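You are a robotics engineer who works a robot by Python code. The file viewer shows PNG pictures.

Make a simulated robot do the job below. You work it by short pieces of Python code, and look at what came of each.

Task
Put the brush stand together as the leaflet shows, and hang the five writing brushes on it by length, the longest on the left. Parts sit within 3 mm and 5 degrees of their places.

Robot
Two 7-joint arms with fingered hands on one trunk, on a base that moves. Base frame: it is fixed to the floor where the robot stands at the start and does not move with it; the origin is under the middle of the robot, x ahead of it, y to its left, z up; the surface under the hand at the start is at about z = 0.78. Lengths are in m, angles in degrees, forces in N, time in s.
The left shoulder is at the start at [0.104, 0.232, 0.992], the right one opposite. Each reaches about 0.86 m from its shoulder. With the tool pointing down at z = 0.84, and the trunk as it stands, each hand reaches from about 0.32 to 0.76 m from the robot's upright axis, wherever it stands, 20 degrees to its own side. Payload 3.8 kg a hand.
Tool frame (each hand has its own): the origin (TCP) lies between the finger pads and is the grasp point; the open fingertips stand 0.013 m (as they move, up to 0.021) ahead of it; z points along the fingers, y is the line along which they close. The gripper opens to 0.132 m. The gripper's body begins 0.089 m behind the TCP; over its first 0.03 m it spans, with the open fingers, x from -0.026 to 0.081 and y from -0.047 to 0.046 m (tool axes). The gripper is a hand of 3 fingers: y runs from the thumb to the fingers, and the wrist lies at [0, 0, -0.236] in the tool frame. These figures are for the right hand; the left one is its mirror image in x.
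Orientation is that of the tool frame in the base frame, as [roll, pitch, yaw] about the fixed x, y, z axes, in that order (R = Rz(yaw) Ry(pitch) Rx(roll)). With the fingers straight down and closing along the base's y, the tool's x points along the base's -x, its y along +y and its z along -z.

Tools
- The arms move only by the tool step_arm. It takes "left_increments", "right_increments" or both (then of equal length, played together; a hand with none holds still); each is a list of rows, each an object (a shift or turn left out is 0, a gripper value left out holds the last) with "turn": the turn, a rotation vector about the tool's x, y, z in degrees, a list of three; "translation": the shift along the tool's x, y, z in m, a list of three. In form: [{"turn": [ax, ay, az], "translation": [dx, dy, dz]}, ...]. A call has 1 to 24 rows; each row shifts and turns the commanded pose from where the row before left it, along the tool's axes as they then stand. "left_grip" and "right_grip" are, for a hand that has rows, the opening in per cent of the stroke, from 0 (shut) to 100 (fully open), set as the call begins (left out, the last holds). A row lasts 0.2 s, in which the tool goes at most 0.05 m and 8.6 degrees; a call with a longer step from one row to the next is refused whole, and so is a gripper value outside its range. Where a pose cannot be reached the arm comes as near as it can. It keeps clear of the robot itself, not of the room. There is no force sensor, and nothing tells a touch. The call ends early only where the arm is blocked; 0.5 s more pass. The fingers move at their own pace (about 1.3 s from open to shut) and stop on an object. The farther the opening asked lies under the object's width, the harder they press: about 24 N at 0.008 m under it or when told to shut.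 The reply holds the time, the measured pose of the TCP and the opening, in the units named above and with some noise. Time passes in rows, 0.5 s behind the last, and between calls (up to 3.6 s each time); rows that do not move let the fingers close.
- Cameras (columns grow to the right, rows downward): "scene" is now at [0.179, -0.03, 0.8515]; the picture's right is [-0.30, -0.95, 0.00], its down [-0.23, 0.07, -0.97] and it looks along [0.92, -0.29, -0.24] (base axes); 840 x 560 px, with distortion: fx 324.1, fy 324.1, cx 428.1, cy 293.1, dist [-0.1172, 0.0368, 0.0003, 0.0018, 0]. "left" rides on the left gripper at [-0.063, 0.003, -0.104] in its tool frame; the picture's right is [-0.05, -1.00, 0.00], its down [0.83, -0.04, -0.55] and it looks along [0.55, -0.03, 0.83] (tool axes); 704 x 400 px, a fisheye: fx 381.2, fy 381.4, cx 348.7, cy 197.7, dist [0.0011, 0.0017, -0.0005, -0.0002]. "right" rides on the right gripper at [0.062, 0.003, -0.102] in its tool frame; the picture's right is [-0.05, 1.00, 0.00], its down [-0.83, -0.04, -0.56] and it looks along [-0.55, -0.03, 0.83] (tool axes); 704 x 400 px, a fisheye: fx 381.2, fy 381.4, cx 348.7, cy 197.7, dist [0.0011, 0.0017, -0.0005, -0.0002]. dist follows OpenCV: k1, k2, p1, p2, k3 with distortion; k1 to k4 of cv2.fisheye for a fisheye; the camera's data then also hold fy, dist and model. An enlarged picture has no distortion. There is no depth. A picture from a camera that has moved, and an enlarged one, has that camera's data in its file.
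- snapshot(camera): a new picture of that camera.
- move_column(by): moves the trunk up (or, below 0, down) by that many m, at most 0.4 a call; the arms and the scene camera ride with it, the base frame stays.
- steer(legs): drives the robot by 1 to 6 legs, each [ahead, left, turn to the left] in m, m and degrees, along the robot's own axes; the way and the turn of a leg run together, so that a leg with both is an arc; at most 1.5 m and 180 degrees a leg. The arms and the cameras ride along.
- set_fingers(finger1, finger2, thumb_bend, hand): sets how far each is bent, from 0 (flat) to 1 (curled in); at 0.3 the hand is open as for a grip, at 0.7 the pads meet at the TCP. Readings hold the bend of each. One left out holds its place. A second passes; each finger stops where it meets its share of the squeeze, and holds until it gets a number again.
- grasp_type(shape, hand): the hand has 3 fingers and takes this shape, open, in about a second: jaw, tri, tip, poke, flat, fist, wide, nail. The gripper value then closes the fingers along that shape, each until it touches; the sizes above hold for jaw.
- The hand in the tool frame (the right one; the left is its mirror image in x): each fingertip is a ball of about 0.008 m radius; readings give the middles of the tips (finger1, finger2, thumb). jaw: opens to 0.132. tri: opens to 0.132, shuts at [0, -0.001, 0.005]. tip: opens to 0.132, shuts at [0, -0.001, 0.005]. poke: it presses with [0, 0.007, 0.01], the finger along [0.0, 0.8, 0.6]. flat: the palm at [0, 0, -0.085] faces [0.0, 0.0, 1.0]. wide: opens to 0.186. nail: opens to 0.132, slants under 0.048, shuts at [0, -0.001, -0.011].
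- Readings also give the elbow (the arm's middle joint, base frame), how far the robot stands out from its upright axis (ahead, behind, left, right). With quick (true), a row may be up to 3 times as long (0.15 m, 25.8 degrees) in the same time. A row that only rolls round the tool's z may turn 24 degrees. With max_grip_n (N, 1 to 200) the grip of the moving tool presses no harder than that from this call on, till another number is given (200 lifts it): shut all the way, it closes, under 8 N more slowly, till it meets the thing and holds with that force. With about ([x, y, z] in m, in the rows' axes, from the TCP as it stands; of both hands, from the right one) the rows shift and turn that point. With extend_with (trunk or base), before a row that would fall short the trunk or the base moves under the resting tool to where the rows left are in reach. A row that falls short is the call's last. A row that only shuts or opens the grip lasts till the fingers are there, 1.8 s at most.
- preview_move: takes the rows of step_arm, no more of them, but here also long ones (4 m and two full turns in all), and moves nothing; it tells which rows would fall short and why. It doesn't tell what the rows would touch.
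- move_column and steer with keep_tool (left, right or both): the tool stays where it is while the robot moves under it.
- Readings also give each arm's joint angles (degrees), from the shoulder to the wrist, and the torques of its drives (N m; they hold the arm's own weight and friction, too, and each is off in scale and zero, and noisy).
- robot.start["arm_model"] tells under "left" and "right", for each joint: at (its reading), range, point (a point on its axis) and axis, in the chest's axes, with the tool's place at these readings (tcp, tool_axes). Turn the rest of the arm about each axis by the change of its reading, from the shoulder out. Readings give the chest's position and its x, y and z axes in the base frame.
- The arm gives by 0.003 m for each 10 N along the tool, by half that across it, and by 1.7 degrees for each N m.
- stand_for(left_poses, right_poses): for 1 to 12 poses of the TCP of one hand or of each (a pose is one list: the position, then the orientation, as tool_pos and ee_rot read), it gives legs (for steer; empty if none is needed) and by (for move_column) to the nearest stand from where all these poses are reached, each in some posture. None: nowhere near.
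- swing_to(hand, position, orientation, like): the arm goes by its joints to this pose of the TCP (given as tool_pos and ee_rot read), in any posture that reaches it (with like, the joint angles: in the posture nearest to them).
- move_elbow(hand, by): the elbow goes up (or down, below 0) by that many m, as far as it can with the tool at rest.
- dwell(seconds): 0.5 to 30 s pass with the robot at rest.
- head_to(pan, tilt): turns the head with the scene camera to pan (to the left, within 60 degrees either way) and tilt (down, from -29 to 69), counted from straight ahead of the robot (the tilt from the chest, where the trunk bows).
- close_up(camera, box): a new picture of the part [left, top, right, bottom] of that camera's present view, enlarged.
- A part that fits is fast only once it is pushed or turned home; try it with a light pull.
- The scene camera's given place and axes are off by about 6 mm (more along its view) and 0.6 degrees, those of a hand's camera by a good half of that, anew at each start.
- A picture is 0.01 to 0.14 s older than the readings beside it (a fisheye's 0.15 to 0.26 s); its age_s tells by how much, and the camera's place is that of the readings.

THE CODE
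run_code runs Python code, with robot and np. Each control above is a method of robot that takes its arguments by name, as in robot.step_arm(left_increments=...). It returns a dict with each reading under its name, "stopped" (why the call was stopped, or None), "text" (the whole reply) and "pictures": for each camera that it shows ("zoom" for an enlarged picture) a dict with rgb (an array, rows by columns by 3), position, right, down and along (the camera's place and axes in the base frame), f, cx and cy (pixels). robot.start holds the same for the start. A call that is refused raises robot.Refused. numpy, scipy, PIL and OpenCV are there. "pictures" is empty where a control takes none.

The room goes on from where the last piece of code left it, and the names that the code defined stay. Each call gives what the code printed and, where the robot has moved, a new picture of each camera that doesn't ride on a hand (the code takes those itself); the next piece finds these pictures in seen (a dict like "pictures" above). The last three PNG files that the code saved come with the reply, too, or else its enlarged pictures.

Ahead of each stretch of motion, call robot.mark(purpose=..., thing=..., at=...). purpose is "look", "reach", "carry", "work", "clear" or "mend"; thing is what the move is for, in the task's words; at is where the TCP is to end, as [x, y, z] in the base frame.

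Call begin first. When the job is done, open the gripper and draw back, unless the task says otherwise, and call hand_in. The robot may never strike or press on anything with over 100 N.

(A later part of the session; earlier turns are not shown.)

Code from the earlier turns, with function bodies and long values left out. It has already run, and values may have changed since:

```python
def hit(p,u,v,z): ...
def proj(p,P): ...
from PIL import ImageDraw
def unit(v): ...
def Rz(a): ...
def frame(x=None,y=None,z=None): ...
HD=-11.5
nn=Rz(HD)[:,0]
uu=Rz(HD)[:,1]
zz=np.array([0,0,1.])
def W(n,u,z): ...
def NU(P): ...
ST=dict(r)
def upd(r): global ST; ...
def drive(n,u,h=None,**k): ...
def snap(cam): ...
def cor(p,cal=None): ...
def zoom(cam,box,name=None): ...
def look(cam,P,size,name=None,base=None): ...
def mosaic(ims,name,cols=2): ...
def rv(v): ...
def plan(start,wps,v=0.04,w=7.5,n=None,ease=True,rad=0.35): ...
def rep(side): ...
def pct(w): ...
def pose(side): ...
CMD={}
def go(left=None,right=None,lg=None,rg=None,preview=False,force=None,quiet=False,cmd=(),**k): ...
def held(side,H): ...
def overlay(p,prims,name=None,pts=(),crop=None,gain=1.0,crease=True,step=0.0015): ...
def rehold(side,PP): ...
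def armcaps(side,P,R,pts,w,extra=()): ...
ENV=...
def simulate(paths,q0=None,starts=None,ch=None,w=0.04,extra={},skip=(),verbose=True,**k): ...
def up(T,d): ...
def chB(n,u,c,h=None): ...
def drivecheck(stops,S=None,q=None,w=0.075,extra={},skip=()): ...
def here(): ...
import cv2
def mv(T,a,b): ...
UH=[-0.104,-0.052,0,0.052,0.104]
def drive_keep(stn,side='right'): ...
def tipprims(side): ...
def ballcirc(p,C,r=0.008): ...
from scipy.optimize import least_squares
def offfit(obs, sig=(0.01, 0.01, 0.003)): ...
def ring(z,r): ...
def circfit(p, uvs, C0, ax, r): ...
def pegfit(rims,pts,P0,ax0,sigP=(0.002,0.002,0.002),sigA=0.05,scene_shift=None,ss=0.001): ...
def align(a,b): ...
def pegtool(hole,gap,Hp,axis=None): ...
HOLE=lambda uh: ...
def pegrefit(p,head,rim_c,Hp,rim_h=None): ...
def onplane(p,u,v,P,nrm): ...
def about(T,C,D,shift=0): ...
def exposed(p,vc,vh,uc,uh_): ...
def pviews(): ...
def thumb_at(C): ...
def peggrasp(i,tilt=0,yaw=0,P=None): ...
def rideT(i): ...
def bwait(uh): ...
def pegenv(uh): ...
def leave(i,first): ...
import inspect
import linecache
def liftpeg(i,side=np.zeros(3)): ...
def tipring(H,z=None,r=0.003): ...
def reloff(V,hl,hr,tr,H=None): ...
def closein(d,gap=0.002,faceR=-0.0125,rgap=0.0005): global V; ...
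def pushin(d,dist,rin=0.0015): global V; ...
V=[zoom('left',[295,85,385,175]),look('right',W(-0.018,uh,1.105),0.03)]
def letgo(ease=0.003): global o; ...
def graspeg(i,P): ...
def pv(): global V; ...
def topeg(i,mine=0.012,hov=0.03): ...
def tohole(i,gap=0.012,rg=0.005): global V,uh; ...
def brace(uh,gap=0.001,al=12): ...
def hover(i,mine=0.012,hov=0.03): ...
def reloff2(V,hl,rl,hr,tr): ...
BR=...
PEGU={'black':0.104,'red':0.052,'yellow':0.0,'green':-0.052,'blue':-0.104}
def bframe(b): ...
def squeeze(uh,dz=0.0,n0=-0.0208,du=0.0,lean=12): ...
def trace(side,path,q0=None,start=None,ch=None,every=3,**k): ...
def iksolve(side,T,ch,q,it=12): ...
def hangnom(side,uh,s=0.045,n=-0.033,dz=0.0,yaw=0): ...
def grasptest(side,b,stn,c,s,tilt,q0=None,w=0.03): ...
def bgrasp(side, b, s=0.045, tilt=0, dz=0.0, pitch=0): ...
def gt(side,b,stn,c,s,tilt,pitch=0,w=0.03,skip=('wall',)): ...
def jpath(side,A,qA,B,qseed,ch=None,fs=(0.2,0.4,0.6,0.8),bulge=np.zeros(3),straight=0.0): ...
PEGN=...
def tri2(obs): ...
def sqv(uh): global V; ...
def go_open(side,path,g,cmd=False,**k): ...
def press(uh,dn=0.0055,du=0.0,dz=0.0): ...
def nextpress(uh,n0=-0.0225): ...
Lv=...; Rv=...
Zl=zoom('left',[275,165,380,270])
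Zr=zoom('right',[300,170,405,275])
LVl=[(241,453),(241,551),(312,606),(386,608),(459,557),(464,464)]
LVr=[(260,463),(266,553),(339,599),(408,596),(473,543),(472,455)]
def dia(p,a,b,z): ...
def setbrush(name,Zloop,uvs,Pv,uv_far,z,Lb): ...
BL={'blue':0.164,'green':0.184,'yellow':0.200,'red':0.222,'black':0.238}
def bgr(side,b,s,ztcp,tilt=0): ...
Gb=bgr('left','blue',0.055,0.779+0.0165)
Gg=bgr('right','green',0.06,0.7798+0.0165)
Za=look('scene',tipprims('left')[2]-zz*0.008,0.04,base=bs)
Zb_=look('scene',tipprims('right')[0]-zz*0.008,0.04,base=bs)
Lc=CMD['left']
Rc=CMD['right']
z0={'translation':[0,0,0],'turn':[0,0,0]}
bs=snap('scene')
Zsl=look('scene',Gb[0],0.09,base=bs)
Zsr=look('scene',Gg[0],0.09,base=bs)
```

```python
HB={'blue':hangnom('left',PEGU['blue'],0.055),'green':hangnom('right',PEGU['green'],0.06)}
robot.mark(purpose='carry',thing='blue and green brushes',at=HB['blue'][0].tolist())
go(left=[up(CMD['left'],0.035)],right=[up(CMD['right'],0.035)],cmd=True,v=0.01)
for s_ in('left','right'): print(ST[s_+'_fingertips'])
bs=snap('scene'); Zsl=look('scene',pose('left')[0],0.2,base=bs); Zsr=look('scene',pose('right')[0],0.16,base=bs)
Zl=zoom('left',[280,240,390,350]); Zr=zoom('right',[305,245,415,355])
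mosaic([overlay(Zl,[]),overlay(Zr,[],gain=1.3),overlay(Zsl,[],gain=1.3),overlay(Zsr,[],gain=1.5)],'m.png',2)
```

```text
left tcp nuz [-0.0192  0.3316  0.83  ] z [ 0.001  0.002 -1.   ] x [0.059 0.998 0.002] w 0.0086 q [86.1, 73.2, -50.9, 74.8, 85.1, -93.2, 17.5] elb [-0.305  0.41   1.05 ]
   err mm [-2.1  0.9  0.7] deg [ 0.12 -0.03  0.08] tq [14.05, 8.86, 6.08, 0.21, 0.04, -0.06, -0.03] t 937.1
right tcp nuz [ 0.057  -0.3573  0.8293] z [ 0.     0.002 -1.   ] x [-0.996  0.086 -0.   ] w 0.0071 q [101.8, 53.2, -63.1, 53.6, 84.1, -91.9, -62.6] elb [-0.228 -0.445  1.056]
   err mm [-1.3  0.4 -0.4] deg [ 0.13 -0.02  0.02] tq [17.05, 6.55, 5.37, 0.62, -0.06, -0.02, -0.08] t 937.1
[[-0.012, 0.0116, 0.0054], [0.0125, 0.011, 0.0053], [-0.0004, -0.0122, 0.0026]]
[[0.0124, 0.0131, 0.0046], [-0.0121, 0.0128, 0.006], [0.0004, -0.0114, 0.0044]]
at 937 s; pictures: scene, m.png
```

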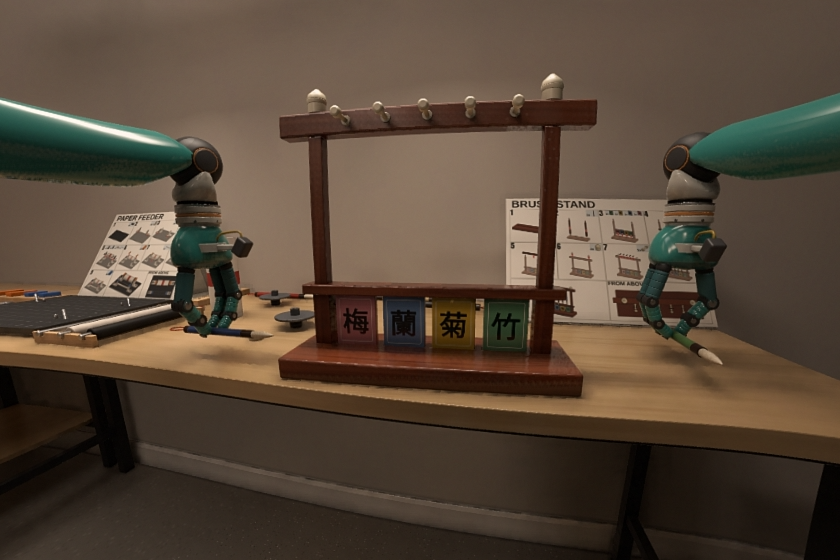

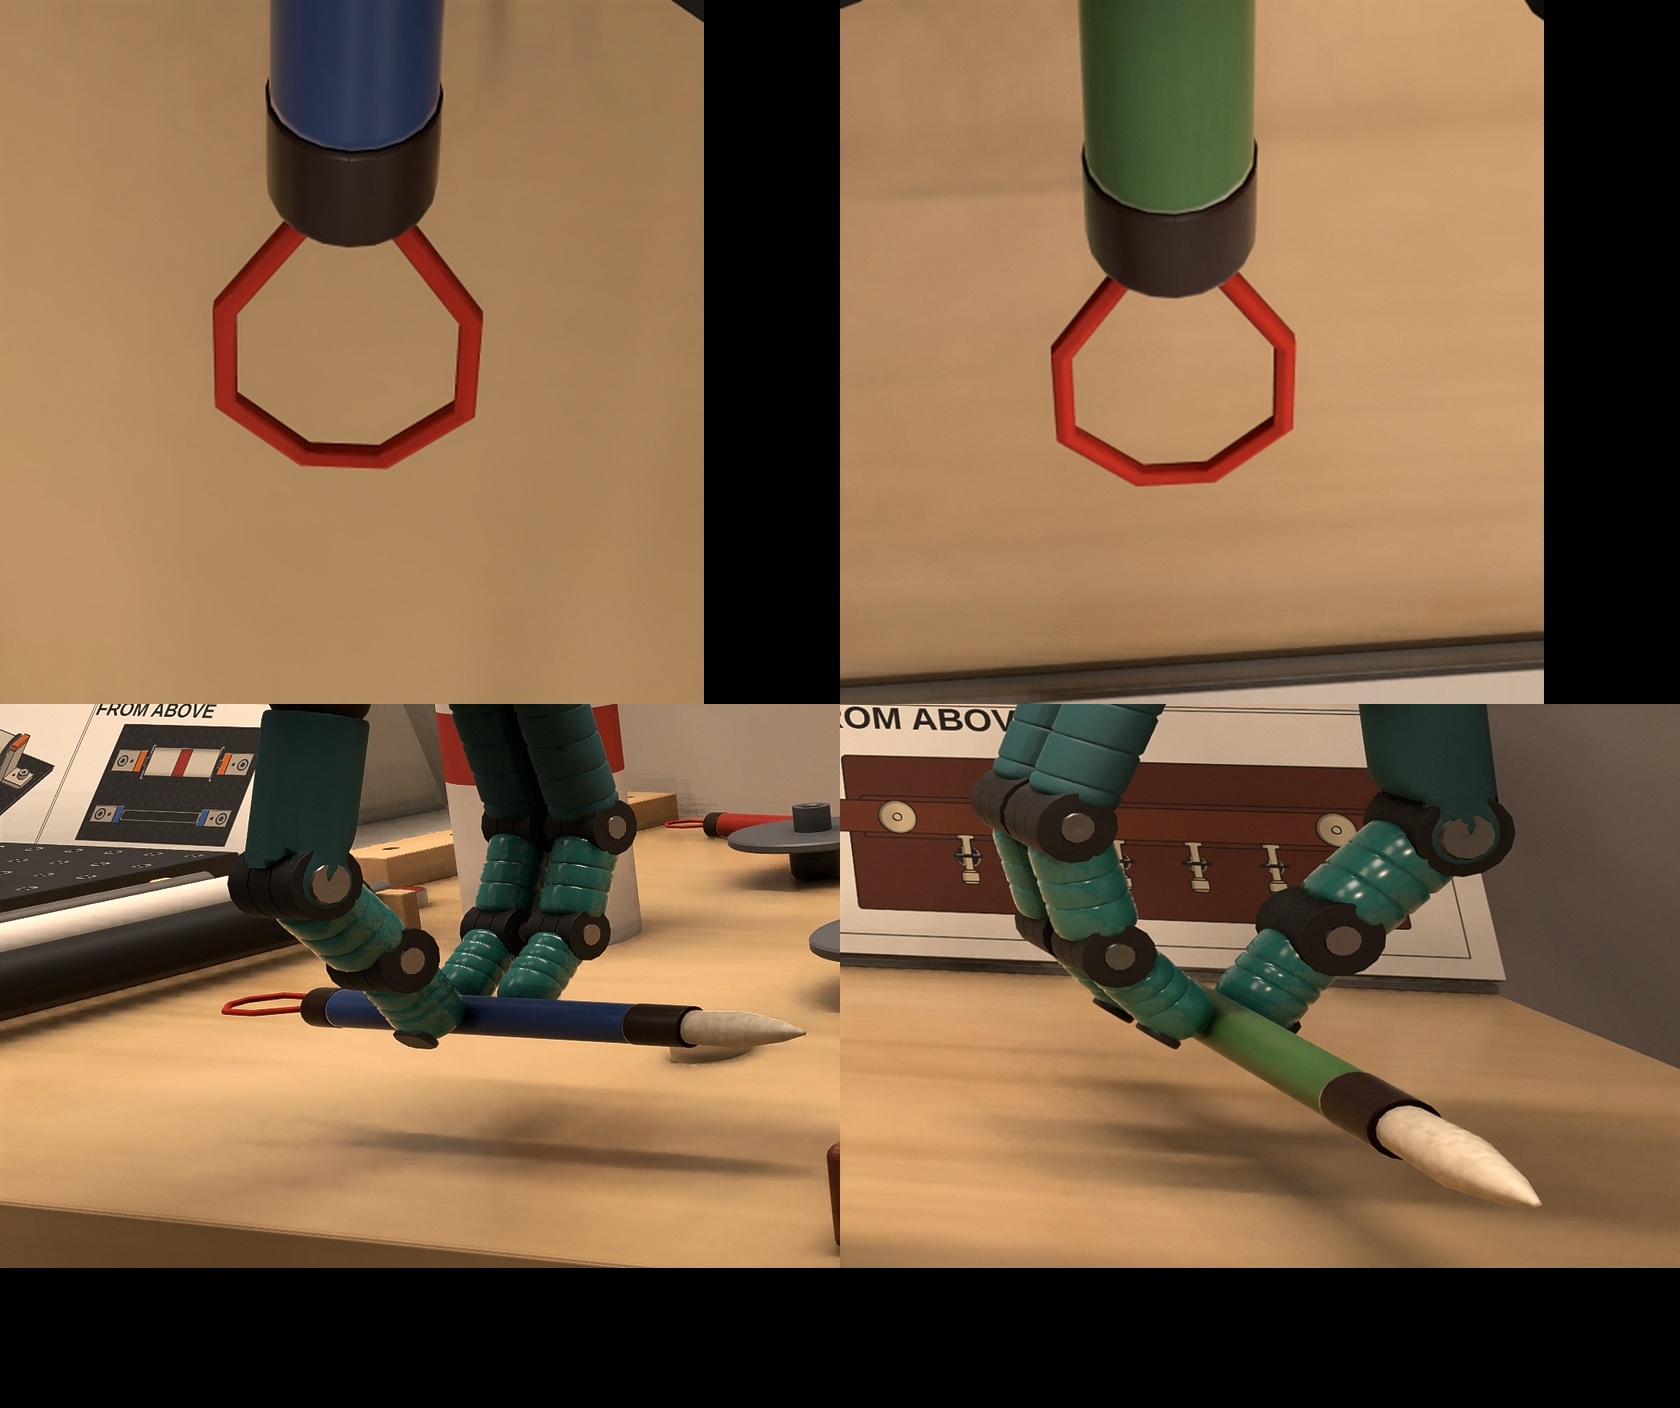

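```python
LOOP=np.array([(-0.0195,0.0,0),(-0.006,0.009,0),(0.0041,0.009,0),(0.010,0.00307,0),(0.010,-0.00307,0),(0.0041,-0.009,0),(-0.006,-0.009,0),(-0.0195,0.0,0)])
def redpx(p,C,R,mar=0.006,side_cut=-0.012):
    im=cv2.GaussianBlur(np.asarray(p['rgb']).astype(float),(0,0),0.8); r_,g_,b_=im[...,0],im[...,1],im[...,2]
    m=(r_>2.3*g_+4)&(r_>2.3*b_+4)&(r_>55)
    box=np.array([C+R@np.array([x,y,z]) for x in(side_cut,0.011+mar) for y in(-0.01-mar,0.01+mar) for z in(-mar/2,mar/2)])
    mk=np.zeros(m.shape,np.uint8); cv2.fillConvexPoly(mk,cv2.convexHull(proj(cor(p),box).astype(np.int32)),1)
    v,u=np.nonzero(m&(mk>0)); k=max(1,len(u)//500); return np.c_[u,v][::k].astype(float)
def segd(uv,pts):
    best=np.full(len(uv),1e9); sg=np.zeros(len(uv))
    for a,b in zip(pts,pts[1:]):
        d=b-a; t=np.clip(((uv-a)@d)/(d@d),0,1); e=uv-a-t[:,None]*d; n_=np.hypot(*e.T); s_=np.sign(d[0]*e[:,1]-d[1]*e[:,0]); w=n_<best; best[w]=n_[w]; sg[w]=s_[w]
    return best*sg
def loopfit(side,pics,H0,zg=0.009,mar=0.006,name=None,sroll=0.3):
    Pt,Rt=pose(side); C0,R0=held(side,H0); data=[(p,cor(p),redpx(p,C0,R0,mar)) for p in pics]
    def get(x): return C0+x[:3],R0@rv(x[3:6])
    def f(x):
        C,R=get(x); o=[]
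        for p,q,uv in data:
            pts=proj(q,C+LOOP@R.T); sc=np.linalg.norm(C-q['position'])/p['f']*1e3
            o.append(segd(uv,pts)*sc/0.5*np.sqrt(60/len(uv)))
        Cl=Rt.T@(C-Pt); xl=Rt.T@R[:,0]; g=Cl-xl*Cl[0]/xl[0]
        return np.concatenate(o+[[g[1]/0.001,(g[2]-zg)/0.0012,(xl[2]-H0[1][2,0])/0.03,x[3]/sroll]])
    s=least_squares(f,np.zeros(6),x_scale=[1e-3]*3+[1e-2]*3); C,R=get(s.x); H=rehold(side,(C,R))
    m=1 if side=='left' else -1
    print(side,'n',[len(d[2]) for d in data],'loop in tool mm',(H[0]*1e3).round(2),'axis y,z deg',np.degrees(H[1][1:,0]).round(2),'roll deg',round(np.degrees(np.arctan2(H[1][1,2],-H[1][2,2])),1),'rms',np.sqrt((s.fun[:-4]**2).sum()/60/len(pics)).round(2),s.fun[-4:].round(1))
    return H
def drawloop(p,C,R,gain=1.0,prims=(),pts=()):
    im=overlay(p,list(prims),gain=gain,pts=pts,step=0.0007); d=ImageDraw.Draw(im); d.line([tuple(x) for x in proj(cor(p),C+LOOP@R.T)],fill=(0,255,255),width=1); return im
def Hnom(side,s):
    m=1 if side=='left' else -1; return (np.array([m*(s+0.0185),0,0.009]),frame(x=np.array([m*1.,0,0]),z=np.array([0,0,-1.])))
HL=loopfit('left',[Zl],Hnom('left',0.054)); HR=loopfit('right',[Zr],Hnom('right',0.06))
Zl2=zoom('left',[280,240,390,350]); Zr2=zoom('right',[305,245,415,355])
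HL=loopfit('left',[Zl2],HL); HR=loopfit('right',[Zr2],HR)
mosaic([drawloop(Zl2,*held('left',HL)),drawloop(Zr2,*held('right',HR),gain=1.3),drawloop(Zsl,*held('left',HL))],'m.png',2)
```

```text
left n [501] loop in tool mm [70.52 -3.07  8.21] axis y,z deg [-1.89 -0.35] roll deg 0.7 rms 1.05 [-0.7 -0.3 -0.2  0. ]
right n [506] loop in tool mm [-77.    -1.24   8.56] axis y,z deg [-1.21 -0.21] roll deg 1.7 rms 0.99 [ 0.4 -0.1 -0.1 -0.1]
left n [506] loop in tool mm [70.42 -3.09  8.14] axis y,z deg [-2.16 -0.46] roll deg 0.6 rms 1.08 [-0.4 -0.2 -0.1 -0. ]
right n [521] loop in tool mm [-77.05  -1.26   8.55] axis y,z deg [-1.1  -0.19] roll deg 2.2 rms 0.96 [ 0.2 -0.2  0.  -0. ]
at 937 s; pictures: m.png
```

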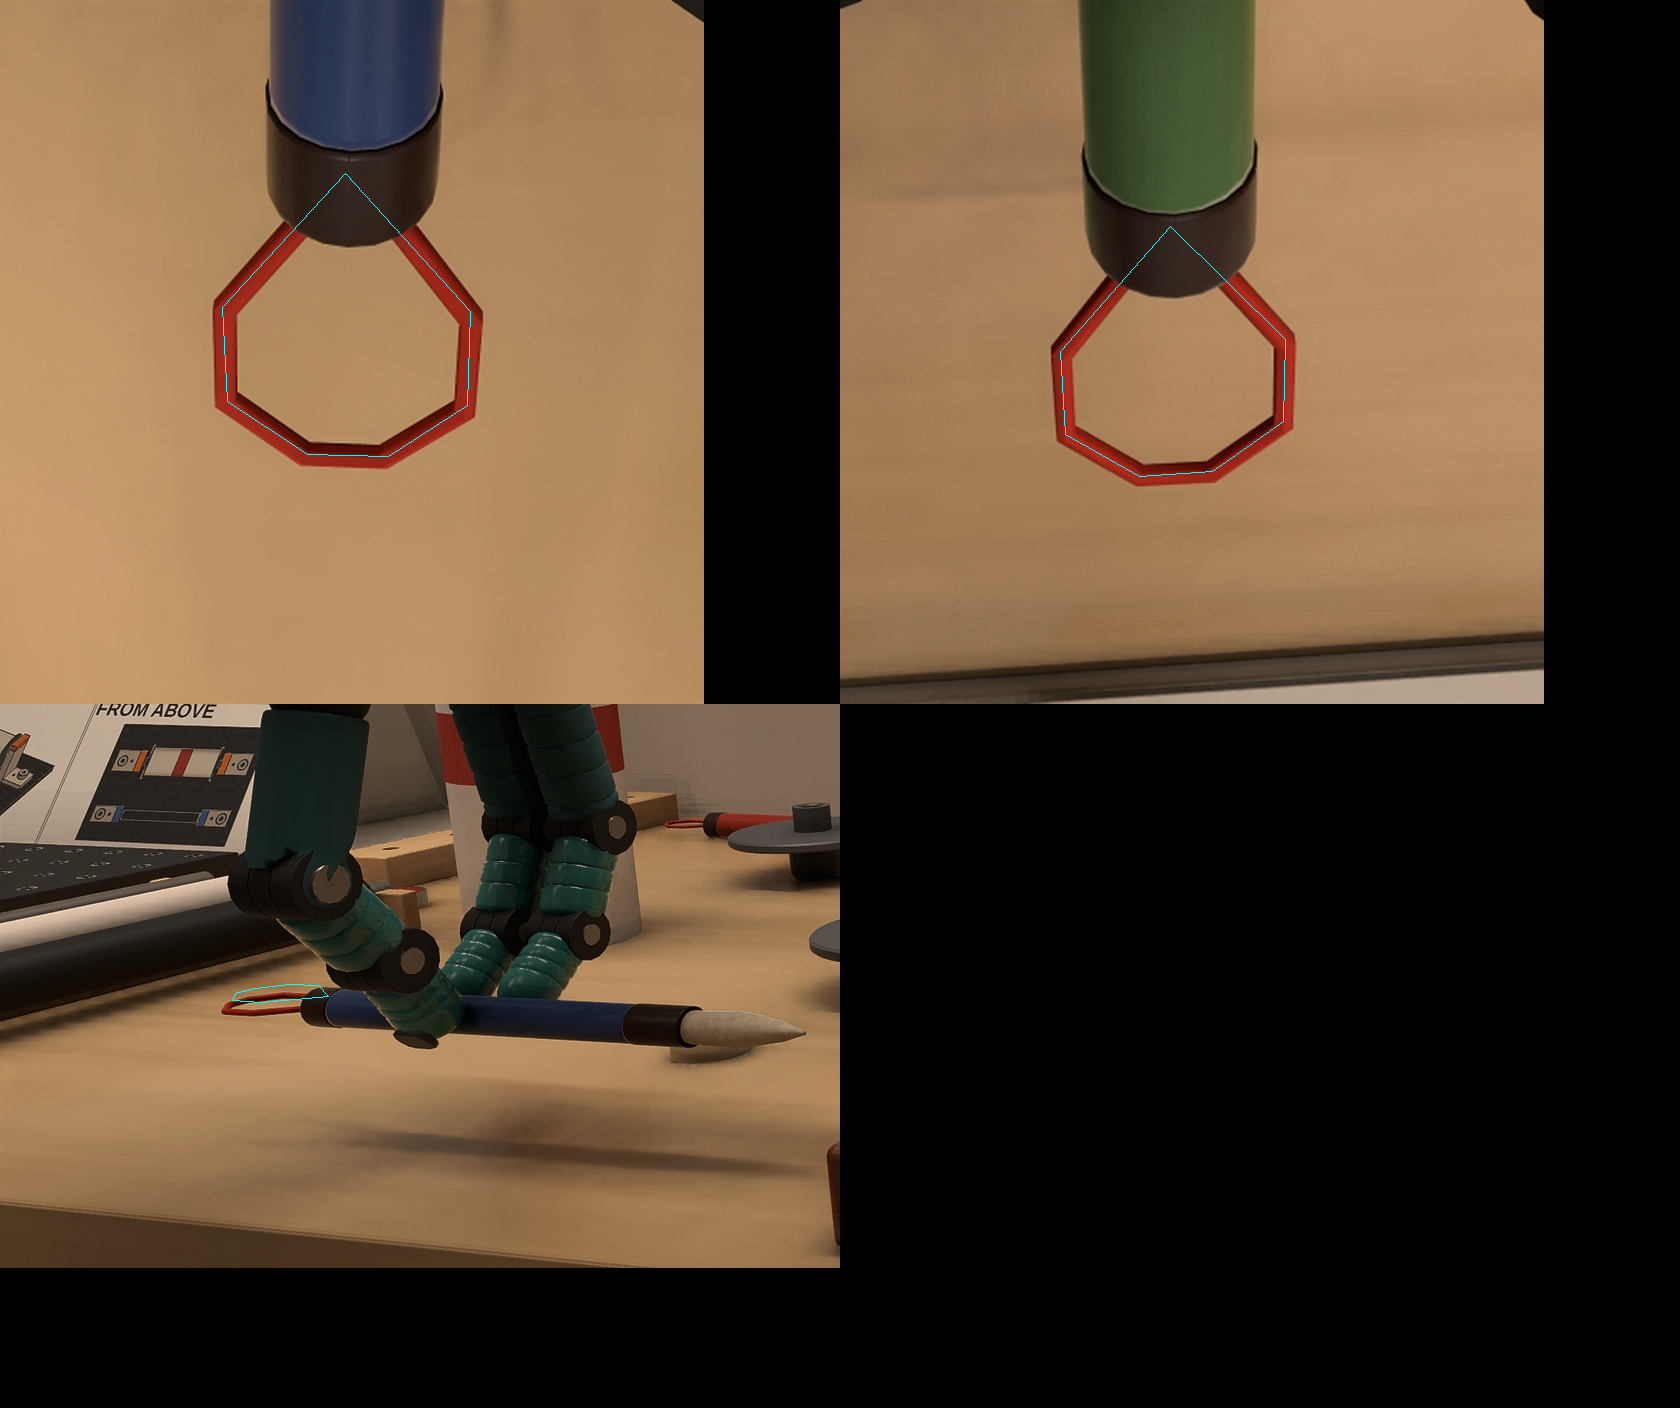

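```python
def brx(H,name): 
    x=H[1][:,0]; return [('brush',H[0]-x*0.02,H[0]-x*(0.0185+BL[name]-0.006),0.008),('loop',H[0],H[0]-x*0.002,0.0105)]
def hangtool(H,uh,n,dz=0.0,off=np.zeros(3)):
    Rl=frame(x=zz,z=-nn); R=Rl@H[1].T; return (W(n,uh,1.1045+0.0015+dz)+off-R@H[0],R)
def minz(side,start,path,extra,w=0.012):
    m=(9,)
    for T in plan(start,path):
        for nm,a,b,r in armcaps(side,*T,None,w,extra):
            for p in (a,b):
                if p[2]-r<m[0]: m=(round(p[2]-r,3),nm,NU(p).round(2))
    return m
HA=(-0.72,-0.08,HD); chA=chB(HA[0],HA[1],0.1,HA[2])
EX={'left':brx(HL,'blue'),'right':brx(HR,'green')}
S_={s_:mv(up(pose(s_),0.0),here(),HA) for s_ in('left','right')}; q_={s_:ST[s_+'_joint angles'] for s_ in S_}
Rs=hangtool(HR,-0.052,-0.068); Rpre=hangtool(HR,-0.075,-0.115,-0.01); Lw_=hangtool(HL,0.14,-0.11,-0.01)
pr=[up(S_['right'],0.06)]+jpath('right',up(S_['right'],0.06),q_['right'],Rpre,[100,40,-85,90,10,-85,20],ch=chA,straight=0.7)+[Rs]
pl=[up(S_['left'],0.06)]+jpath('left',up(S_['left'],0.06),q_['left'],Lw_,[100,60,-85,90,10,-85,20],ch=chA,straight=0.7)
s=simulate({'left':pl,'right':pr},q0=q_,starts=S_,ch=chA,w=0.012,extra=EX)
print(minz('left',S_['left'],pl,EX['left']),minz('right',S_['right'],pr,EX['right']))
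trace('right',pr,q_['right'],S_['right'],chA); trace('left',pl,q_['left'],S_['left'],chA)
drivecheck([HA],w=0.012,extra=EX)
```

```text
right from [104.  48. -64.  43.  85. -96. -68.] to [110.  39. -90. 116.  -1. -99.  14.] 0.0
left from [ 89.  71. -53.  69.  86. -99.  15.] to [101.  80. -90. 133. -10. -76.  17.] 0.0002
Traceback (most recent call last):
  File "code283", line 18, in <module>
    s=simulate({'left':pl,'right':pr},q0=q_,starts=S_,ch=chA,w=0.012,extra=EX)
  File "code50", line 48, in simulate
    d=capd(cs[s],envcaps(skip))
  File "code50", line 24, in capd
    D=segd(f(c1,1),f(c1,2),f(c2,1),f(c2,2))-f(c1,3)[:,None]-f(c2,3)[None]; i,j=np.unravel_index(D.argmin(),D.shape)
      ~~~~^^^^^^^^^^^^^^^^^^^^^^^^^^^^^^^^^
TypeError: segd() takes 2 positional arguments but 4 were given
at 937 s; pictures: none, as the robot has not moved
```

```python
import ast
polyd=segd
src50=''.join(linecache.cache['code50'][2]); 
for node in ast.parse(src50).body:
    if isinstance(node,ast.FunctionDef) and node.name=='segd': exec(compile(ast.Module([node],[]),'code50','exec'),globals())
lf=inspect.getsource(loopfit).replace('segd(','polyd('); exec(lf,globals())
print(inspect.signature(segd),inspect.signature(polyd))
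s=simulate({'left':pl,'right':pr},q0=q_,starts=S_,ch=chA,w=0.012,extra=EX)
print(minz('left',S_['left'],pl,EX['left']),minz('right',S_['right'],pr,EX['right']))
trace('right',pr,q_['right'],S_['right'],chA); trace('left',pl,q_['left'],S_['left'],chA)
drivecheck([HA],w=0.012,extra=EX)
```

```text
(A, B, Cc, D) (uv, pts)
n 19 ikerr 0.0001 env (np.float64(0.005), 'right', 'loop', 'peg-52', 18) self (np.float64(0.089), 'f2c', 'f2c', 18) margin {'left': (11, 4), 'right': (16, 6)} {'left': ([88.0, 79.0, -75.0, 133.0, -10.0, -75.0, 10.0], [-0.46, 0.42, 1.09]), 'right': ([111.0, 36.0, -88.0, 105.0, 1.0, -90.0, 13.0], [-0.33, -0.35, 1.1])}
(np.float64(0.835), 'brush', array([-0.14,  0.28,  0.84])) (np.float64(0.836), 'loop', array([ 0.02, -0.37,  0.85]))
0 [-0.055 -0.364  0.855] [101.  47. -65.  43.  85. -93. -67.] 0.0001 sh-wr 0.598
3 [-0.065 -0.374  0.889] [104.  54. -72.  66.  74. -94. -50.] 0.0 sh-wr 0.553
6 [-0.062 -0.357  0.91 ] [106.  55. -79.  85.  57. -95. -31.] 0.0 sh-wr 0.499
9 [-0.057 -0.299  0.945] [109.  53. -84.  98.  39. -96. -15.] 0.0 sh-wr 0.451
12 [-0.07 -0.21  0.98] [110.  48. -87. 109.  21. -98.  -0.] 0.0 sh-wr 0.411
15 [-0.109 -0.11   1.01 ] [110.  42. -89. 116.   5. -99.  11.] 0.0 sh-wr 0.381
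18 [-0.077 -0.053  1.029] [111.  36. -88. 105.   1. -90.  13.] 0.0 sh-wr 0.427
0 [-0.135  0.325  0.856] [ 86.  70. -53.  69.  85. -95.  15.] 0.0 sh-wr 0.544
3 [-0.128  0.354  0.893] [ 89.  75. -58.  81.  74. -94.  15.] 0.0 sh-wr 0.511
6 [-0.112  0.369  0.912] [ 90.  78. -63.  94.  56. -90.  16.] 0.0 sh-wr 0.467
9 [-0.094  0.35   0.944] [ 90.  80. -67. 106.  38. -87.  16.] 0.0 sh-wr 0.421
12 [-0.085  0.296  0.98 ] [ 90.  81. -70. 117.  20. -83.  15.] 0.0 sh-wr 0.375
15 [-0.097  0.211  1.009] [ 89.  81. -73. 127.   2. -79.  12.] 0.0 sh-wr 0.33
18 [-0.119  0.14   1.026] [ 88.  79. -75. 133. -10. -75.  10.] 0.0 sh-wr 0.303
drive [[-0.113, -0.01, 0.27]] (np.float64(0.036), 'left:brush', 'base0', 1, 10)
at 937 s; pictures: none, as the robot has not moved
```

```python
HA=(-0.755,-0.075,HD)
print(drivecheck([HA],w=0.012,extra=EX))
drive(*HA); upd(robot.head_to(pan=3.0,tilt=-8.0))
S_={s_:pose(s_) for s_ in('left','right')}; q_={s_:ST[s_+'_joint angles'] for s_ in S_}
Rs=hangtool(HR,-0.052,-0.068); Rpre=hangtool(HR,-0.075,-0.11,-0.01); Lw_=hangtool(HL,0.16,-0.10,-0.01)
pr=[up(S_['right'],0.05)]+jpath('right',up(S_['right'],0.05),q_['right'],Rpre,[100,40,-85,90,10,-85,20],straight=0.7,bulge=-nn*0.015)+[Rs]
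pl=[up(S_['left'],0.05)]+jpath('left',up(S_['left'],0.05),q_['left'],Lw_,[100,60,-85,90,10,-85,20],straight=0.7)
s=simulate({'left':pl,'right':pr[:-1]},w=0.012,extra=EX); print(minz('left',S_['left'],pl,EX['left']),minz('right',S_['right'],pr,EX['right']))
def hview(side,uh):
    global V
    V=[look(side,W(-0.05,uh,1.10),0.075),look('scene',W(-0.05,uh,1.09),0.12),snap(side)]
    H=HL if side=='left' else HR
    mosaic([drawloop(V[0],*held(side,H),gain=1.2,prims=PEGN(uh)),drawloop(V[1],*held(side,H),gain=1.3,prims=PEGN(uh))],'m.png',2)
if s['env'][0]>0.025 and s['err']<0.001 and s['self'][0]>0.04:
    e=go(left=pl,right=pr,v=0.035,w=6.5); hview('right',-0.052)
```

```text
drive [[-0.148, -0.005, 0.27]] (np.float64(0.038), 'left:brush', 'base0', 1, 8)
([[-0.14848782915886377, -0.005195970614613594, 0.26969741752240495]], (np.float64(0.038), 'left:brush', 'base0', 1, 8))
base [-0.7537 -0.0747] -11.0
right from [106.  54. -63.  53.  85. -97. -62.] to [114.  42. -88. 114.  -1. -94.  12.] 0.0
left from [ 91.  75. -50.  74.  87. -99.  17.] to [105.  83. -87. 128.  -9. -69.  16.] 0.0
n 19 ikerr 0.0 env (np.float64(0.035), 'right', 'loop', 'peg-104', 16) self (np.float64(0.125), 'f2c', 'f2c', 18) margin {'left': (17, 4), 'right': (18, 6)} {'left': ([91.0, 81.0, -70.0, 127.0, -8.0, -68.0, 8.0], [-0.48, 0.42, 1.08]), 'right': ([113.0, 42.0, -86.0, 114.0, -2.0, -94.0, 11.0], [-0.35, -0.38, 1.08])}
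(np.float64(0.828), 'brush', array([-0.15,  0.28,  0.84])) (np.float64(0.825), 'brush', array([-0.19, -0.35,  0.83]))
left tcp nuz [-0.11    0.1588  1.0264] z [ 1.    -0.015 -0.007] x [ 0.006 -0.04   0.999] w 0.0086 q [90.1, 80.9, -68.4, 127.6, -7.9, -68.1, 7.5] elb [-0.477  0.423  1.075]
   err mm [-1.3 -0.9  0.8] deg [ 0.12 -0.06 -0.25] tq [10.96, 5.91, 6.58, -0.05, -0.96, -0.11, 0.04] t 945.0
right tcp nuz [-0.0789 -0.0522  1.0313] z [ 0.999  0.037 -0.003] x [-0.003 -0.02  -1.   ] w 0.0066 q [111.2, 37.9, -80.8, 102.7, -2.8, -87.2, 6.1] elb [-0.347 -0.359  1.065]
   err mm [-2.1  0.4  2.3] deg [-0.03 -0.01 -0.08] tq [15.25, 4.76, 7.09, 0.46, -0.97, -0.05, -0.04] t 945.0
at 945 s; pictures: scene, m.png
```

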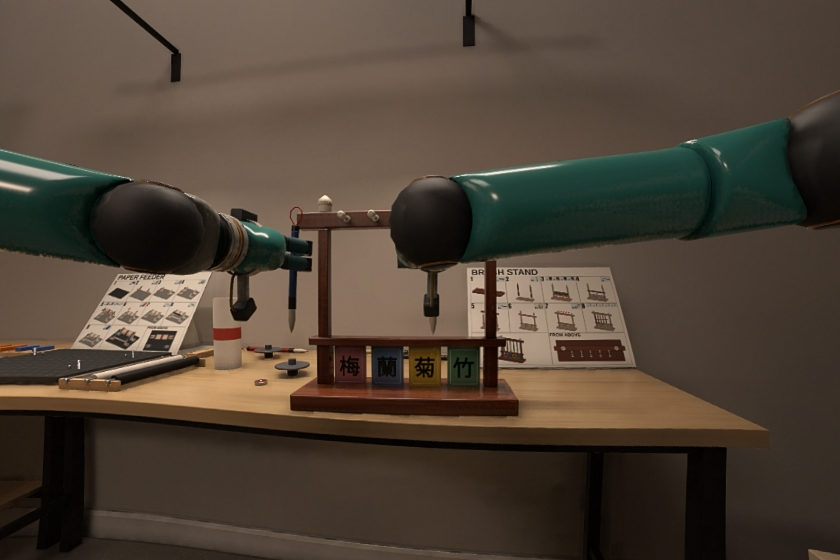

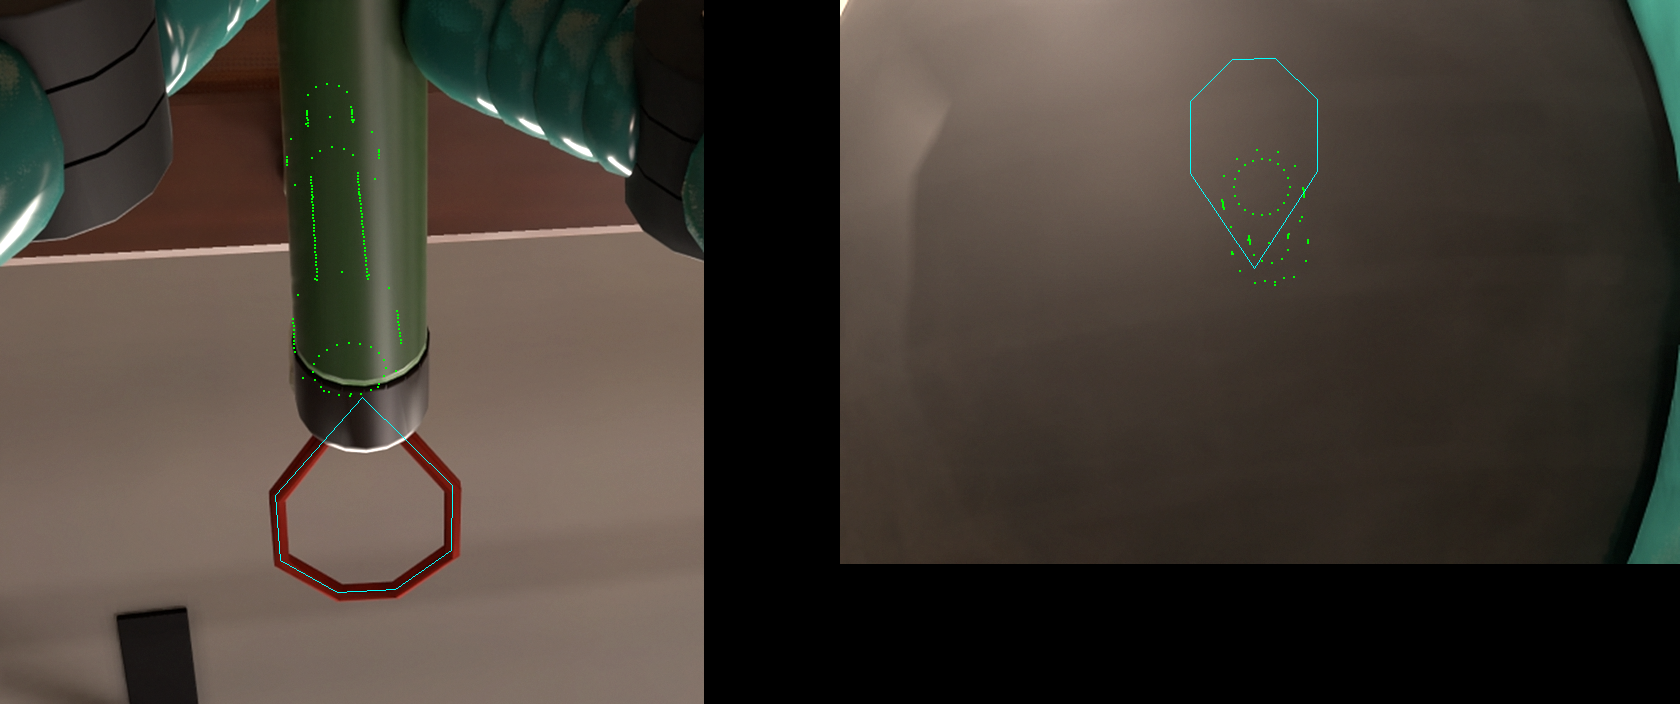

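```python
Rv=snap('right'); Lv=snap('left'); allp=sum([PEGN(u_) for u_ in UH],[])
mosaic([drawloop(Rv,*held('right',HR),gain=1.3,prims=allp),drawloop(Lv,*held('right',HR),gain=1.3,prims=allp)],'m.png',2)
```

```text
at 945 s; pictures: m.png
```

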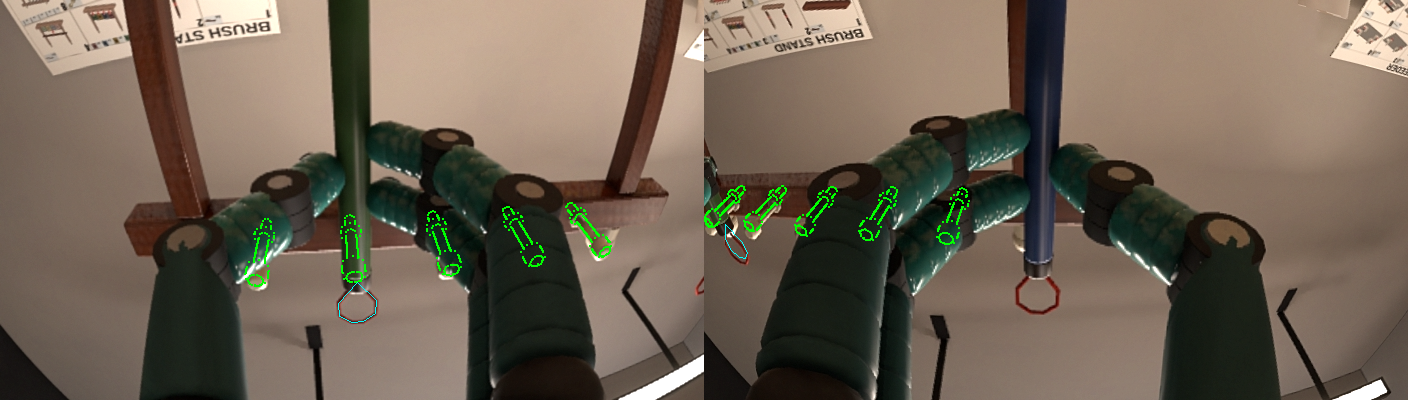

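```python
Za=zoom('left',[0,170,100,270]); Zb_=zoom('right',[215,235,315,335]); Zc=zoom('right',[400,225,500,325]); Zd=zoom('right',[550,185,650,285])
mosaic([drawloop(z,*held('right',HR),gain=1.4,prims=allp) for z in (Za,Zb_,Zc,Zd)],'m.png',2)
```

```text
at 945 s; pictures: m.png
```

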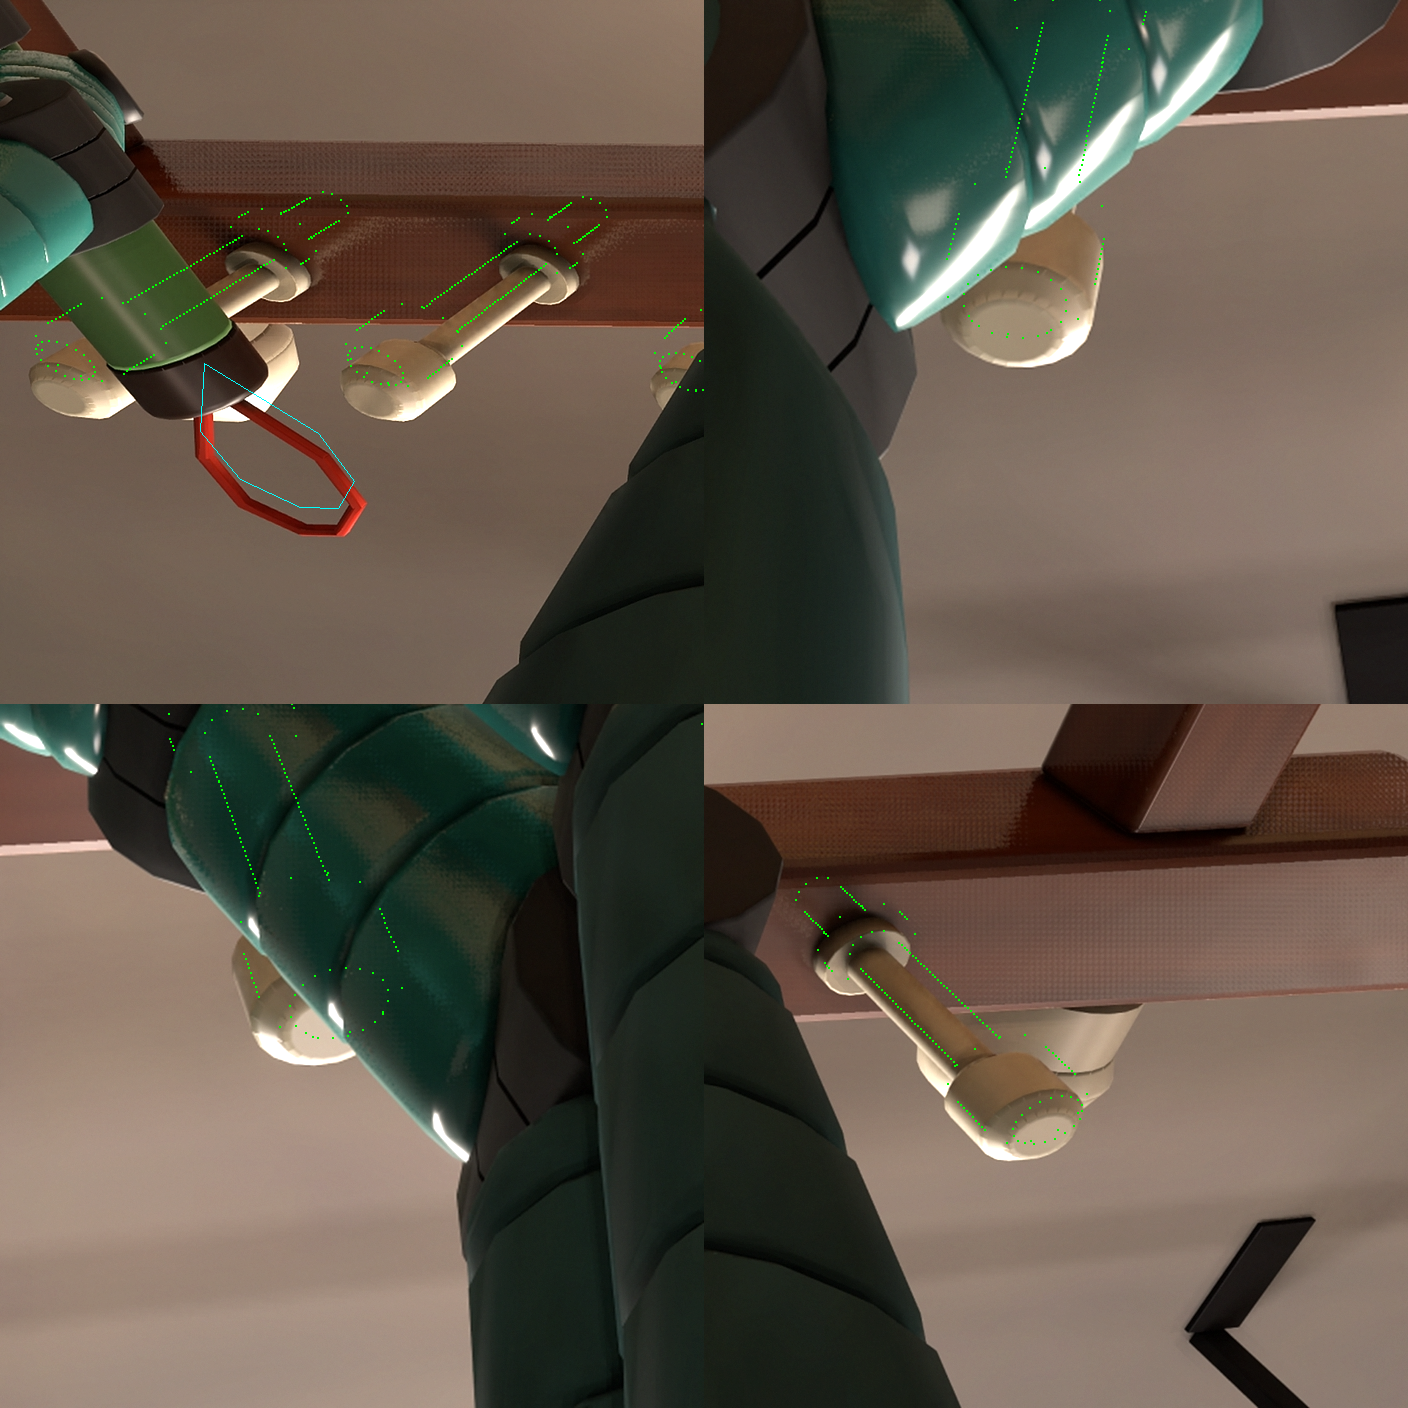

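```python
HEAD=lambda uh: W(-0.0507,uh,1.105); COL=lambda uh: W(-0.0145,uh,1.105)
dR=offfit([(Zb_,318,325,HEAD(-0.104)),(Zc,322,327,HEAD(0)),(Zd,339,433,HEAD(0.104)),(Zd,164,258,COL(0.104))],sig=(0.004,0.004,0.004))
dLh=offfit([(Za,374,397,HEAD(-0.052)),(Za,60,393,HEAD(-0.104)),(Za,536,277,COL(-0.052)),(Za,267,274,COL(-0.104))],sig=(0.004,0.004,0.004))
C,R=held('right',HR); print('loop',NU(C),'head',NU(HEAD(-0.052)+dR))
print('left view: loop shift px',np.array([350,518])-proj(cor(Za),[C+R@np.array([0.010,0,0])])[0],'peg shift px',np.array([374,397])-proj(cor(Za),[HEAD(-0.052)+dR])[0], 'px/mm',Za['f']/np.linalg.norm(C-cor(Za)['position'])/1e3)
```

```text
shift nuz mm [-0.17 -0.24  2.67] res [-4.9  2.7 10.8 -3.  -4.9 -0.1 -4.4  0.4]
shift nuz mm [-3.2  -0.26  4.51] res [-1.5  2.6  2.2  0.7  0.9 -0.9 -1.7 -3.1]
loop [0.     0.     1.1083] head [-0.0509 -0.0522  2.216 ]
left view: loop shift px [30.7465 10.2881] peg shift px [ -823.7494 -1482.2732] px/mm 4.287663633751248
at 945 s; pictures: none, as the robot has not moved
```

```python
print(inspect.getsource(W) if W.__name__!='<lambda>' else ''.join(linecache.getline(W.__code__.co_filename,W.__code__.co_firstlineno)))
C=ENV['peg0'][0]+0.015*nn-1.105*zz; print(C,NU(ENV['capL'][0]),NU([0,0,0]))
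import dis,types
def gl(code):
    s={i.argval for i in dis.get_instructions(code) if i.opname=='LOAD_GLOBAL'}
    for c_ in code.co_consts:
        if isinstance(c_,types.CodeType): s|=gl(c_)
    return s
old={}
for k_,f_ in list(globals().items()):
    if isinstance(f_,types.FunctionType) and f_.__code__.co_filename.startswith('code') and int(f_.__code__.co_filename[4:])<205:
        for g_ in gl(f_.__code__): old.setdefault(g_,[]).append(k_)
new=set()
for k_ in linecache.cache:
    if k_.startswith('code') and int(k_[4:])>=205:
        for node in ast.parse(''.join(linecache.cache[k_][2])).body:
            if isinstance(node,ast.FunctionDef): new.add(node.name)
            else:
                for n_ in ast.walk(node):
                    if isinstance(n_,ast.Name) and isinstance(n_.ctx,ast.Store): new.add(n_.id)
print({g_:old[g_][:6] for g_ in new if g_ in old})
```

```text
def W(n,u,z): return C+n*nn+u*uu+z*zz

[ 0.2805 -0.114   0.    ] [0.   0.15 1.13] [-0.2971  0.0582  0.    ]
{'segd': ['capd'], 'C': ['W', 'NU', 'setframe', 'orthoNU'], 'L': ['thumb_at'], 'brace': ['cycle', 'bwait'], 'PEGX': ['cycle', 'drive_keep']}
at 945 s; pictures: none, as the robot has not moved
```

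```python
C_STAND=C.copy()
Cl_,Rl_=held('right',HR); print('loop',NU(Cl_),'head',NU(HEAD(-0.052)+dR))
print('left view: loop shift px',np.array([351,518])-proj(cor(Za),[Cl_+Rl_@np.array([0.010,0,0])])[0],'peg shift px',np.array([374,397])-proj(cor(Za),[HEAD(-0.052)+dR])[0], 'px/mm',Za['f']/np.linalg.norm(Cl_-cor(Za)['position'])/1e3)
Zr=zoom('right',[305,245,415,355]); HR=loopfit('right',[Zr],HR)
print(V[0]['f'],proj(cor(V[0]),[HEAD(-0.052)+dR,HEAD(-0.052)+dR-uu*0.006+nn*0.003]))
```

```text
loop [-0.0701 -0.0516  1.1083] head [-0.0509 -0.0522  1.1077]
left view: loop shift px [31.7465 10.2881] peg shift px [-8.1957 17.4793] px/mm 4.287663633751248
right n [524] loop in tool mm [-76.87  -0.98   8.15] axis y,z deg [-1.06 -0.59] roll deg 1.7 rms 0.94 [ 0.4 -0.  -0.2  0. ]
1737.3 [[347.9374 388.0104]
 [293.9231 371.3141]]
at 945 s; pictures: 1724_zoom.png
```

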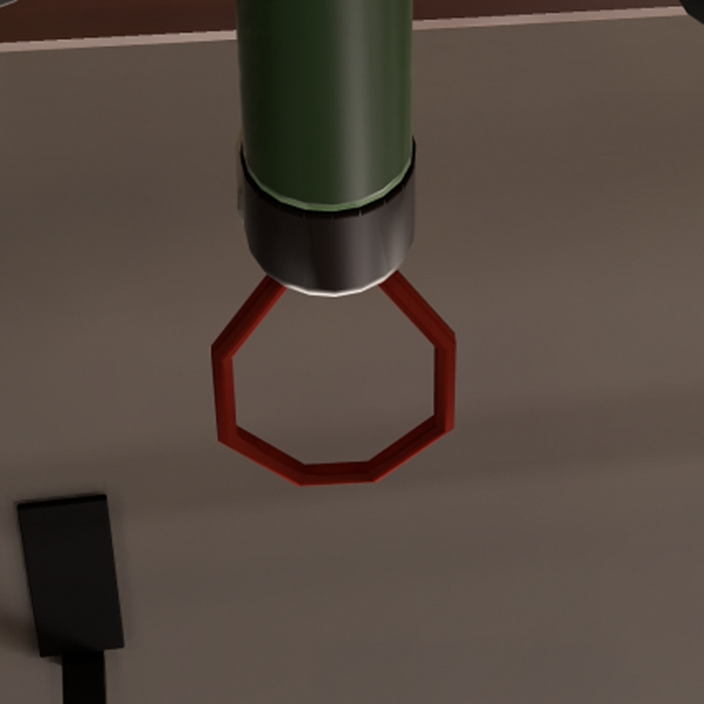

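```python
def looptarget(side,H,P): 
    Cl,_=held(side,H); T=pose(side); return (T[0]+P-Cl,T[1])
HG=W(-0.0515,-0.0526,1.1068)
T=looptarget('right',HR,HG-nn*0.003+zz*0.0015)
go(right=[(T[0]-nn*0.007,T[1]),T],v=0.006)
def hv(side,H,P,other=None):
    global V
    V=[look(side,P,0.045)]+([look(other,P,0.06)] if other else [])
    print('loop',NU(held(side,H)[0]))
    mosaic([drawloop(z,*held(side,H),gain=1.4) if i==0 else overlay(z,[],gain=1.4) for i,z in enumerate(V)],'m.png',2)
hv('right',HR,HG,'left')
```

```text
right tcp nuz [-0.0616 -0.0534  1.0292] z [ 0.999  0.037 -0.003] x [-0.003 -0.019 -1.   ] w 0.0066 q [111.8, 37.9, -81.6, 99.6, -2.4, -84.2, 6.8] elb [-0.345 -0.356  1.074]
   err mm [ 1.2  0.1 -2.3] deg [0.03 0.01 0.02] tq [16.08, 4.35, 7.31, 0.18, -0.92, -0.07, -0.05] t 946.3
loop [-0.0533 -0.0526  1.106 ]
at 946 s; pictures: scene, m.png
```

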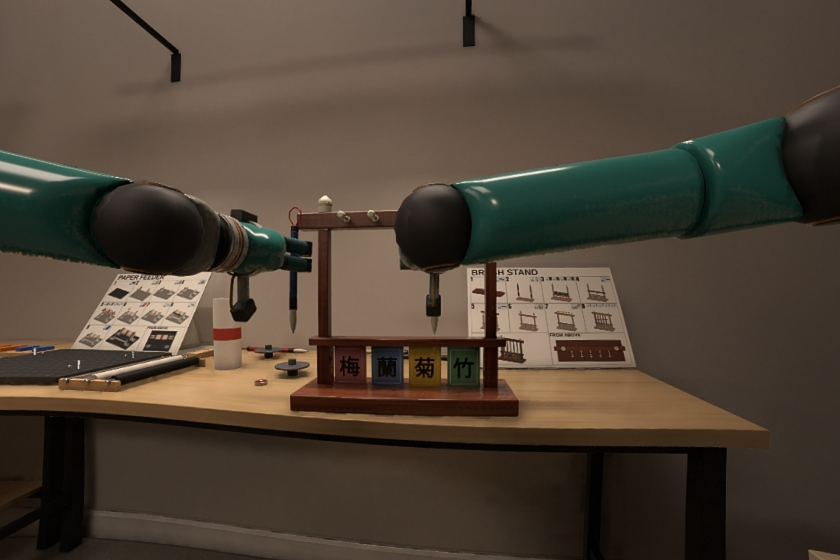

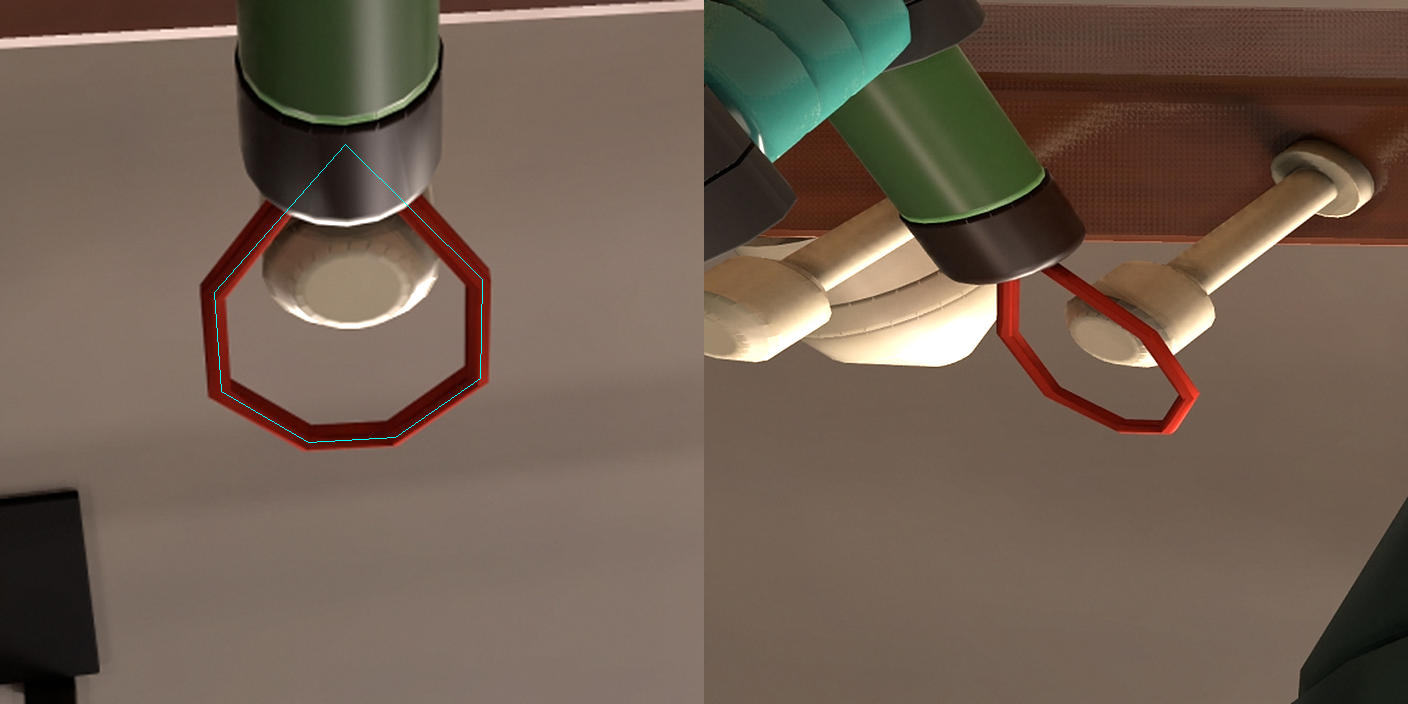

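```python
def reld(obs,P):
    # obs: (pic, head_uv, loop_uv)
    f=lambda d: np.concatenate([(proj(cor(p),[P+d])[0]-proj(cor(p),[P])[0]-(np.array(h)-l))/10 for p,h,l in obs])
    s=least_squares(f,np.zeros(3),x_scale=1e-3); print('head - loop nuz mm',(Rz(-HD)@s.x*1e3).round(2),'res px',(s.fun*10).round(1)); return s.x
Cl_,_=held('right',HR)
dd=reld([(V[0],(352,287),(349,345)),(V[1],(410,338),(400,368))],Cl_)
dn,du,dz=Rz(-HD)@dd
if abs(du)<0.0015 and -0.005<dz<0.002:
    Rc=CMD['right']; lat=uu*du+zz*(dz+0.0015)*0.6
    go(right=[(Rc[0]+lat+nn*0.004,Rc[1]),(Rc[0]+lat+nn*(dn+0.0205),Rc[1])],cmd=True,v=0.005)
    hv('right',HR,HG+nn*0.015,'left')
```

```text
head - loop nuz mm [ 2.7   0.43 -2.72] res px [ 0.  -0.2 -0.1  0.4]
right tcp nuz [-0.0385 -0.0546  1.0274] z [ 0.999  0.037 -0.004] x [-0.003 -0.019 -1.   ] w 0.0066 q [111.5, 37.0, -81.2, 94.3, -2.8, -79.8, 6.8] elb [-0.346 -0.348  1.069]
   err mm [ 1.2 -1.6 -3.4] deg [ 0.05  0.02 -0.  ] tq [16.02, 4.96, 7.23, -0.03, -0.89, -0.07, -0.05] t 947.9
loop [-0.0301 -0.0539  1.1042]
at 948 s; pictures: scene, m.png
```

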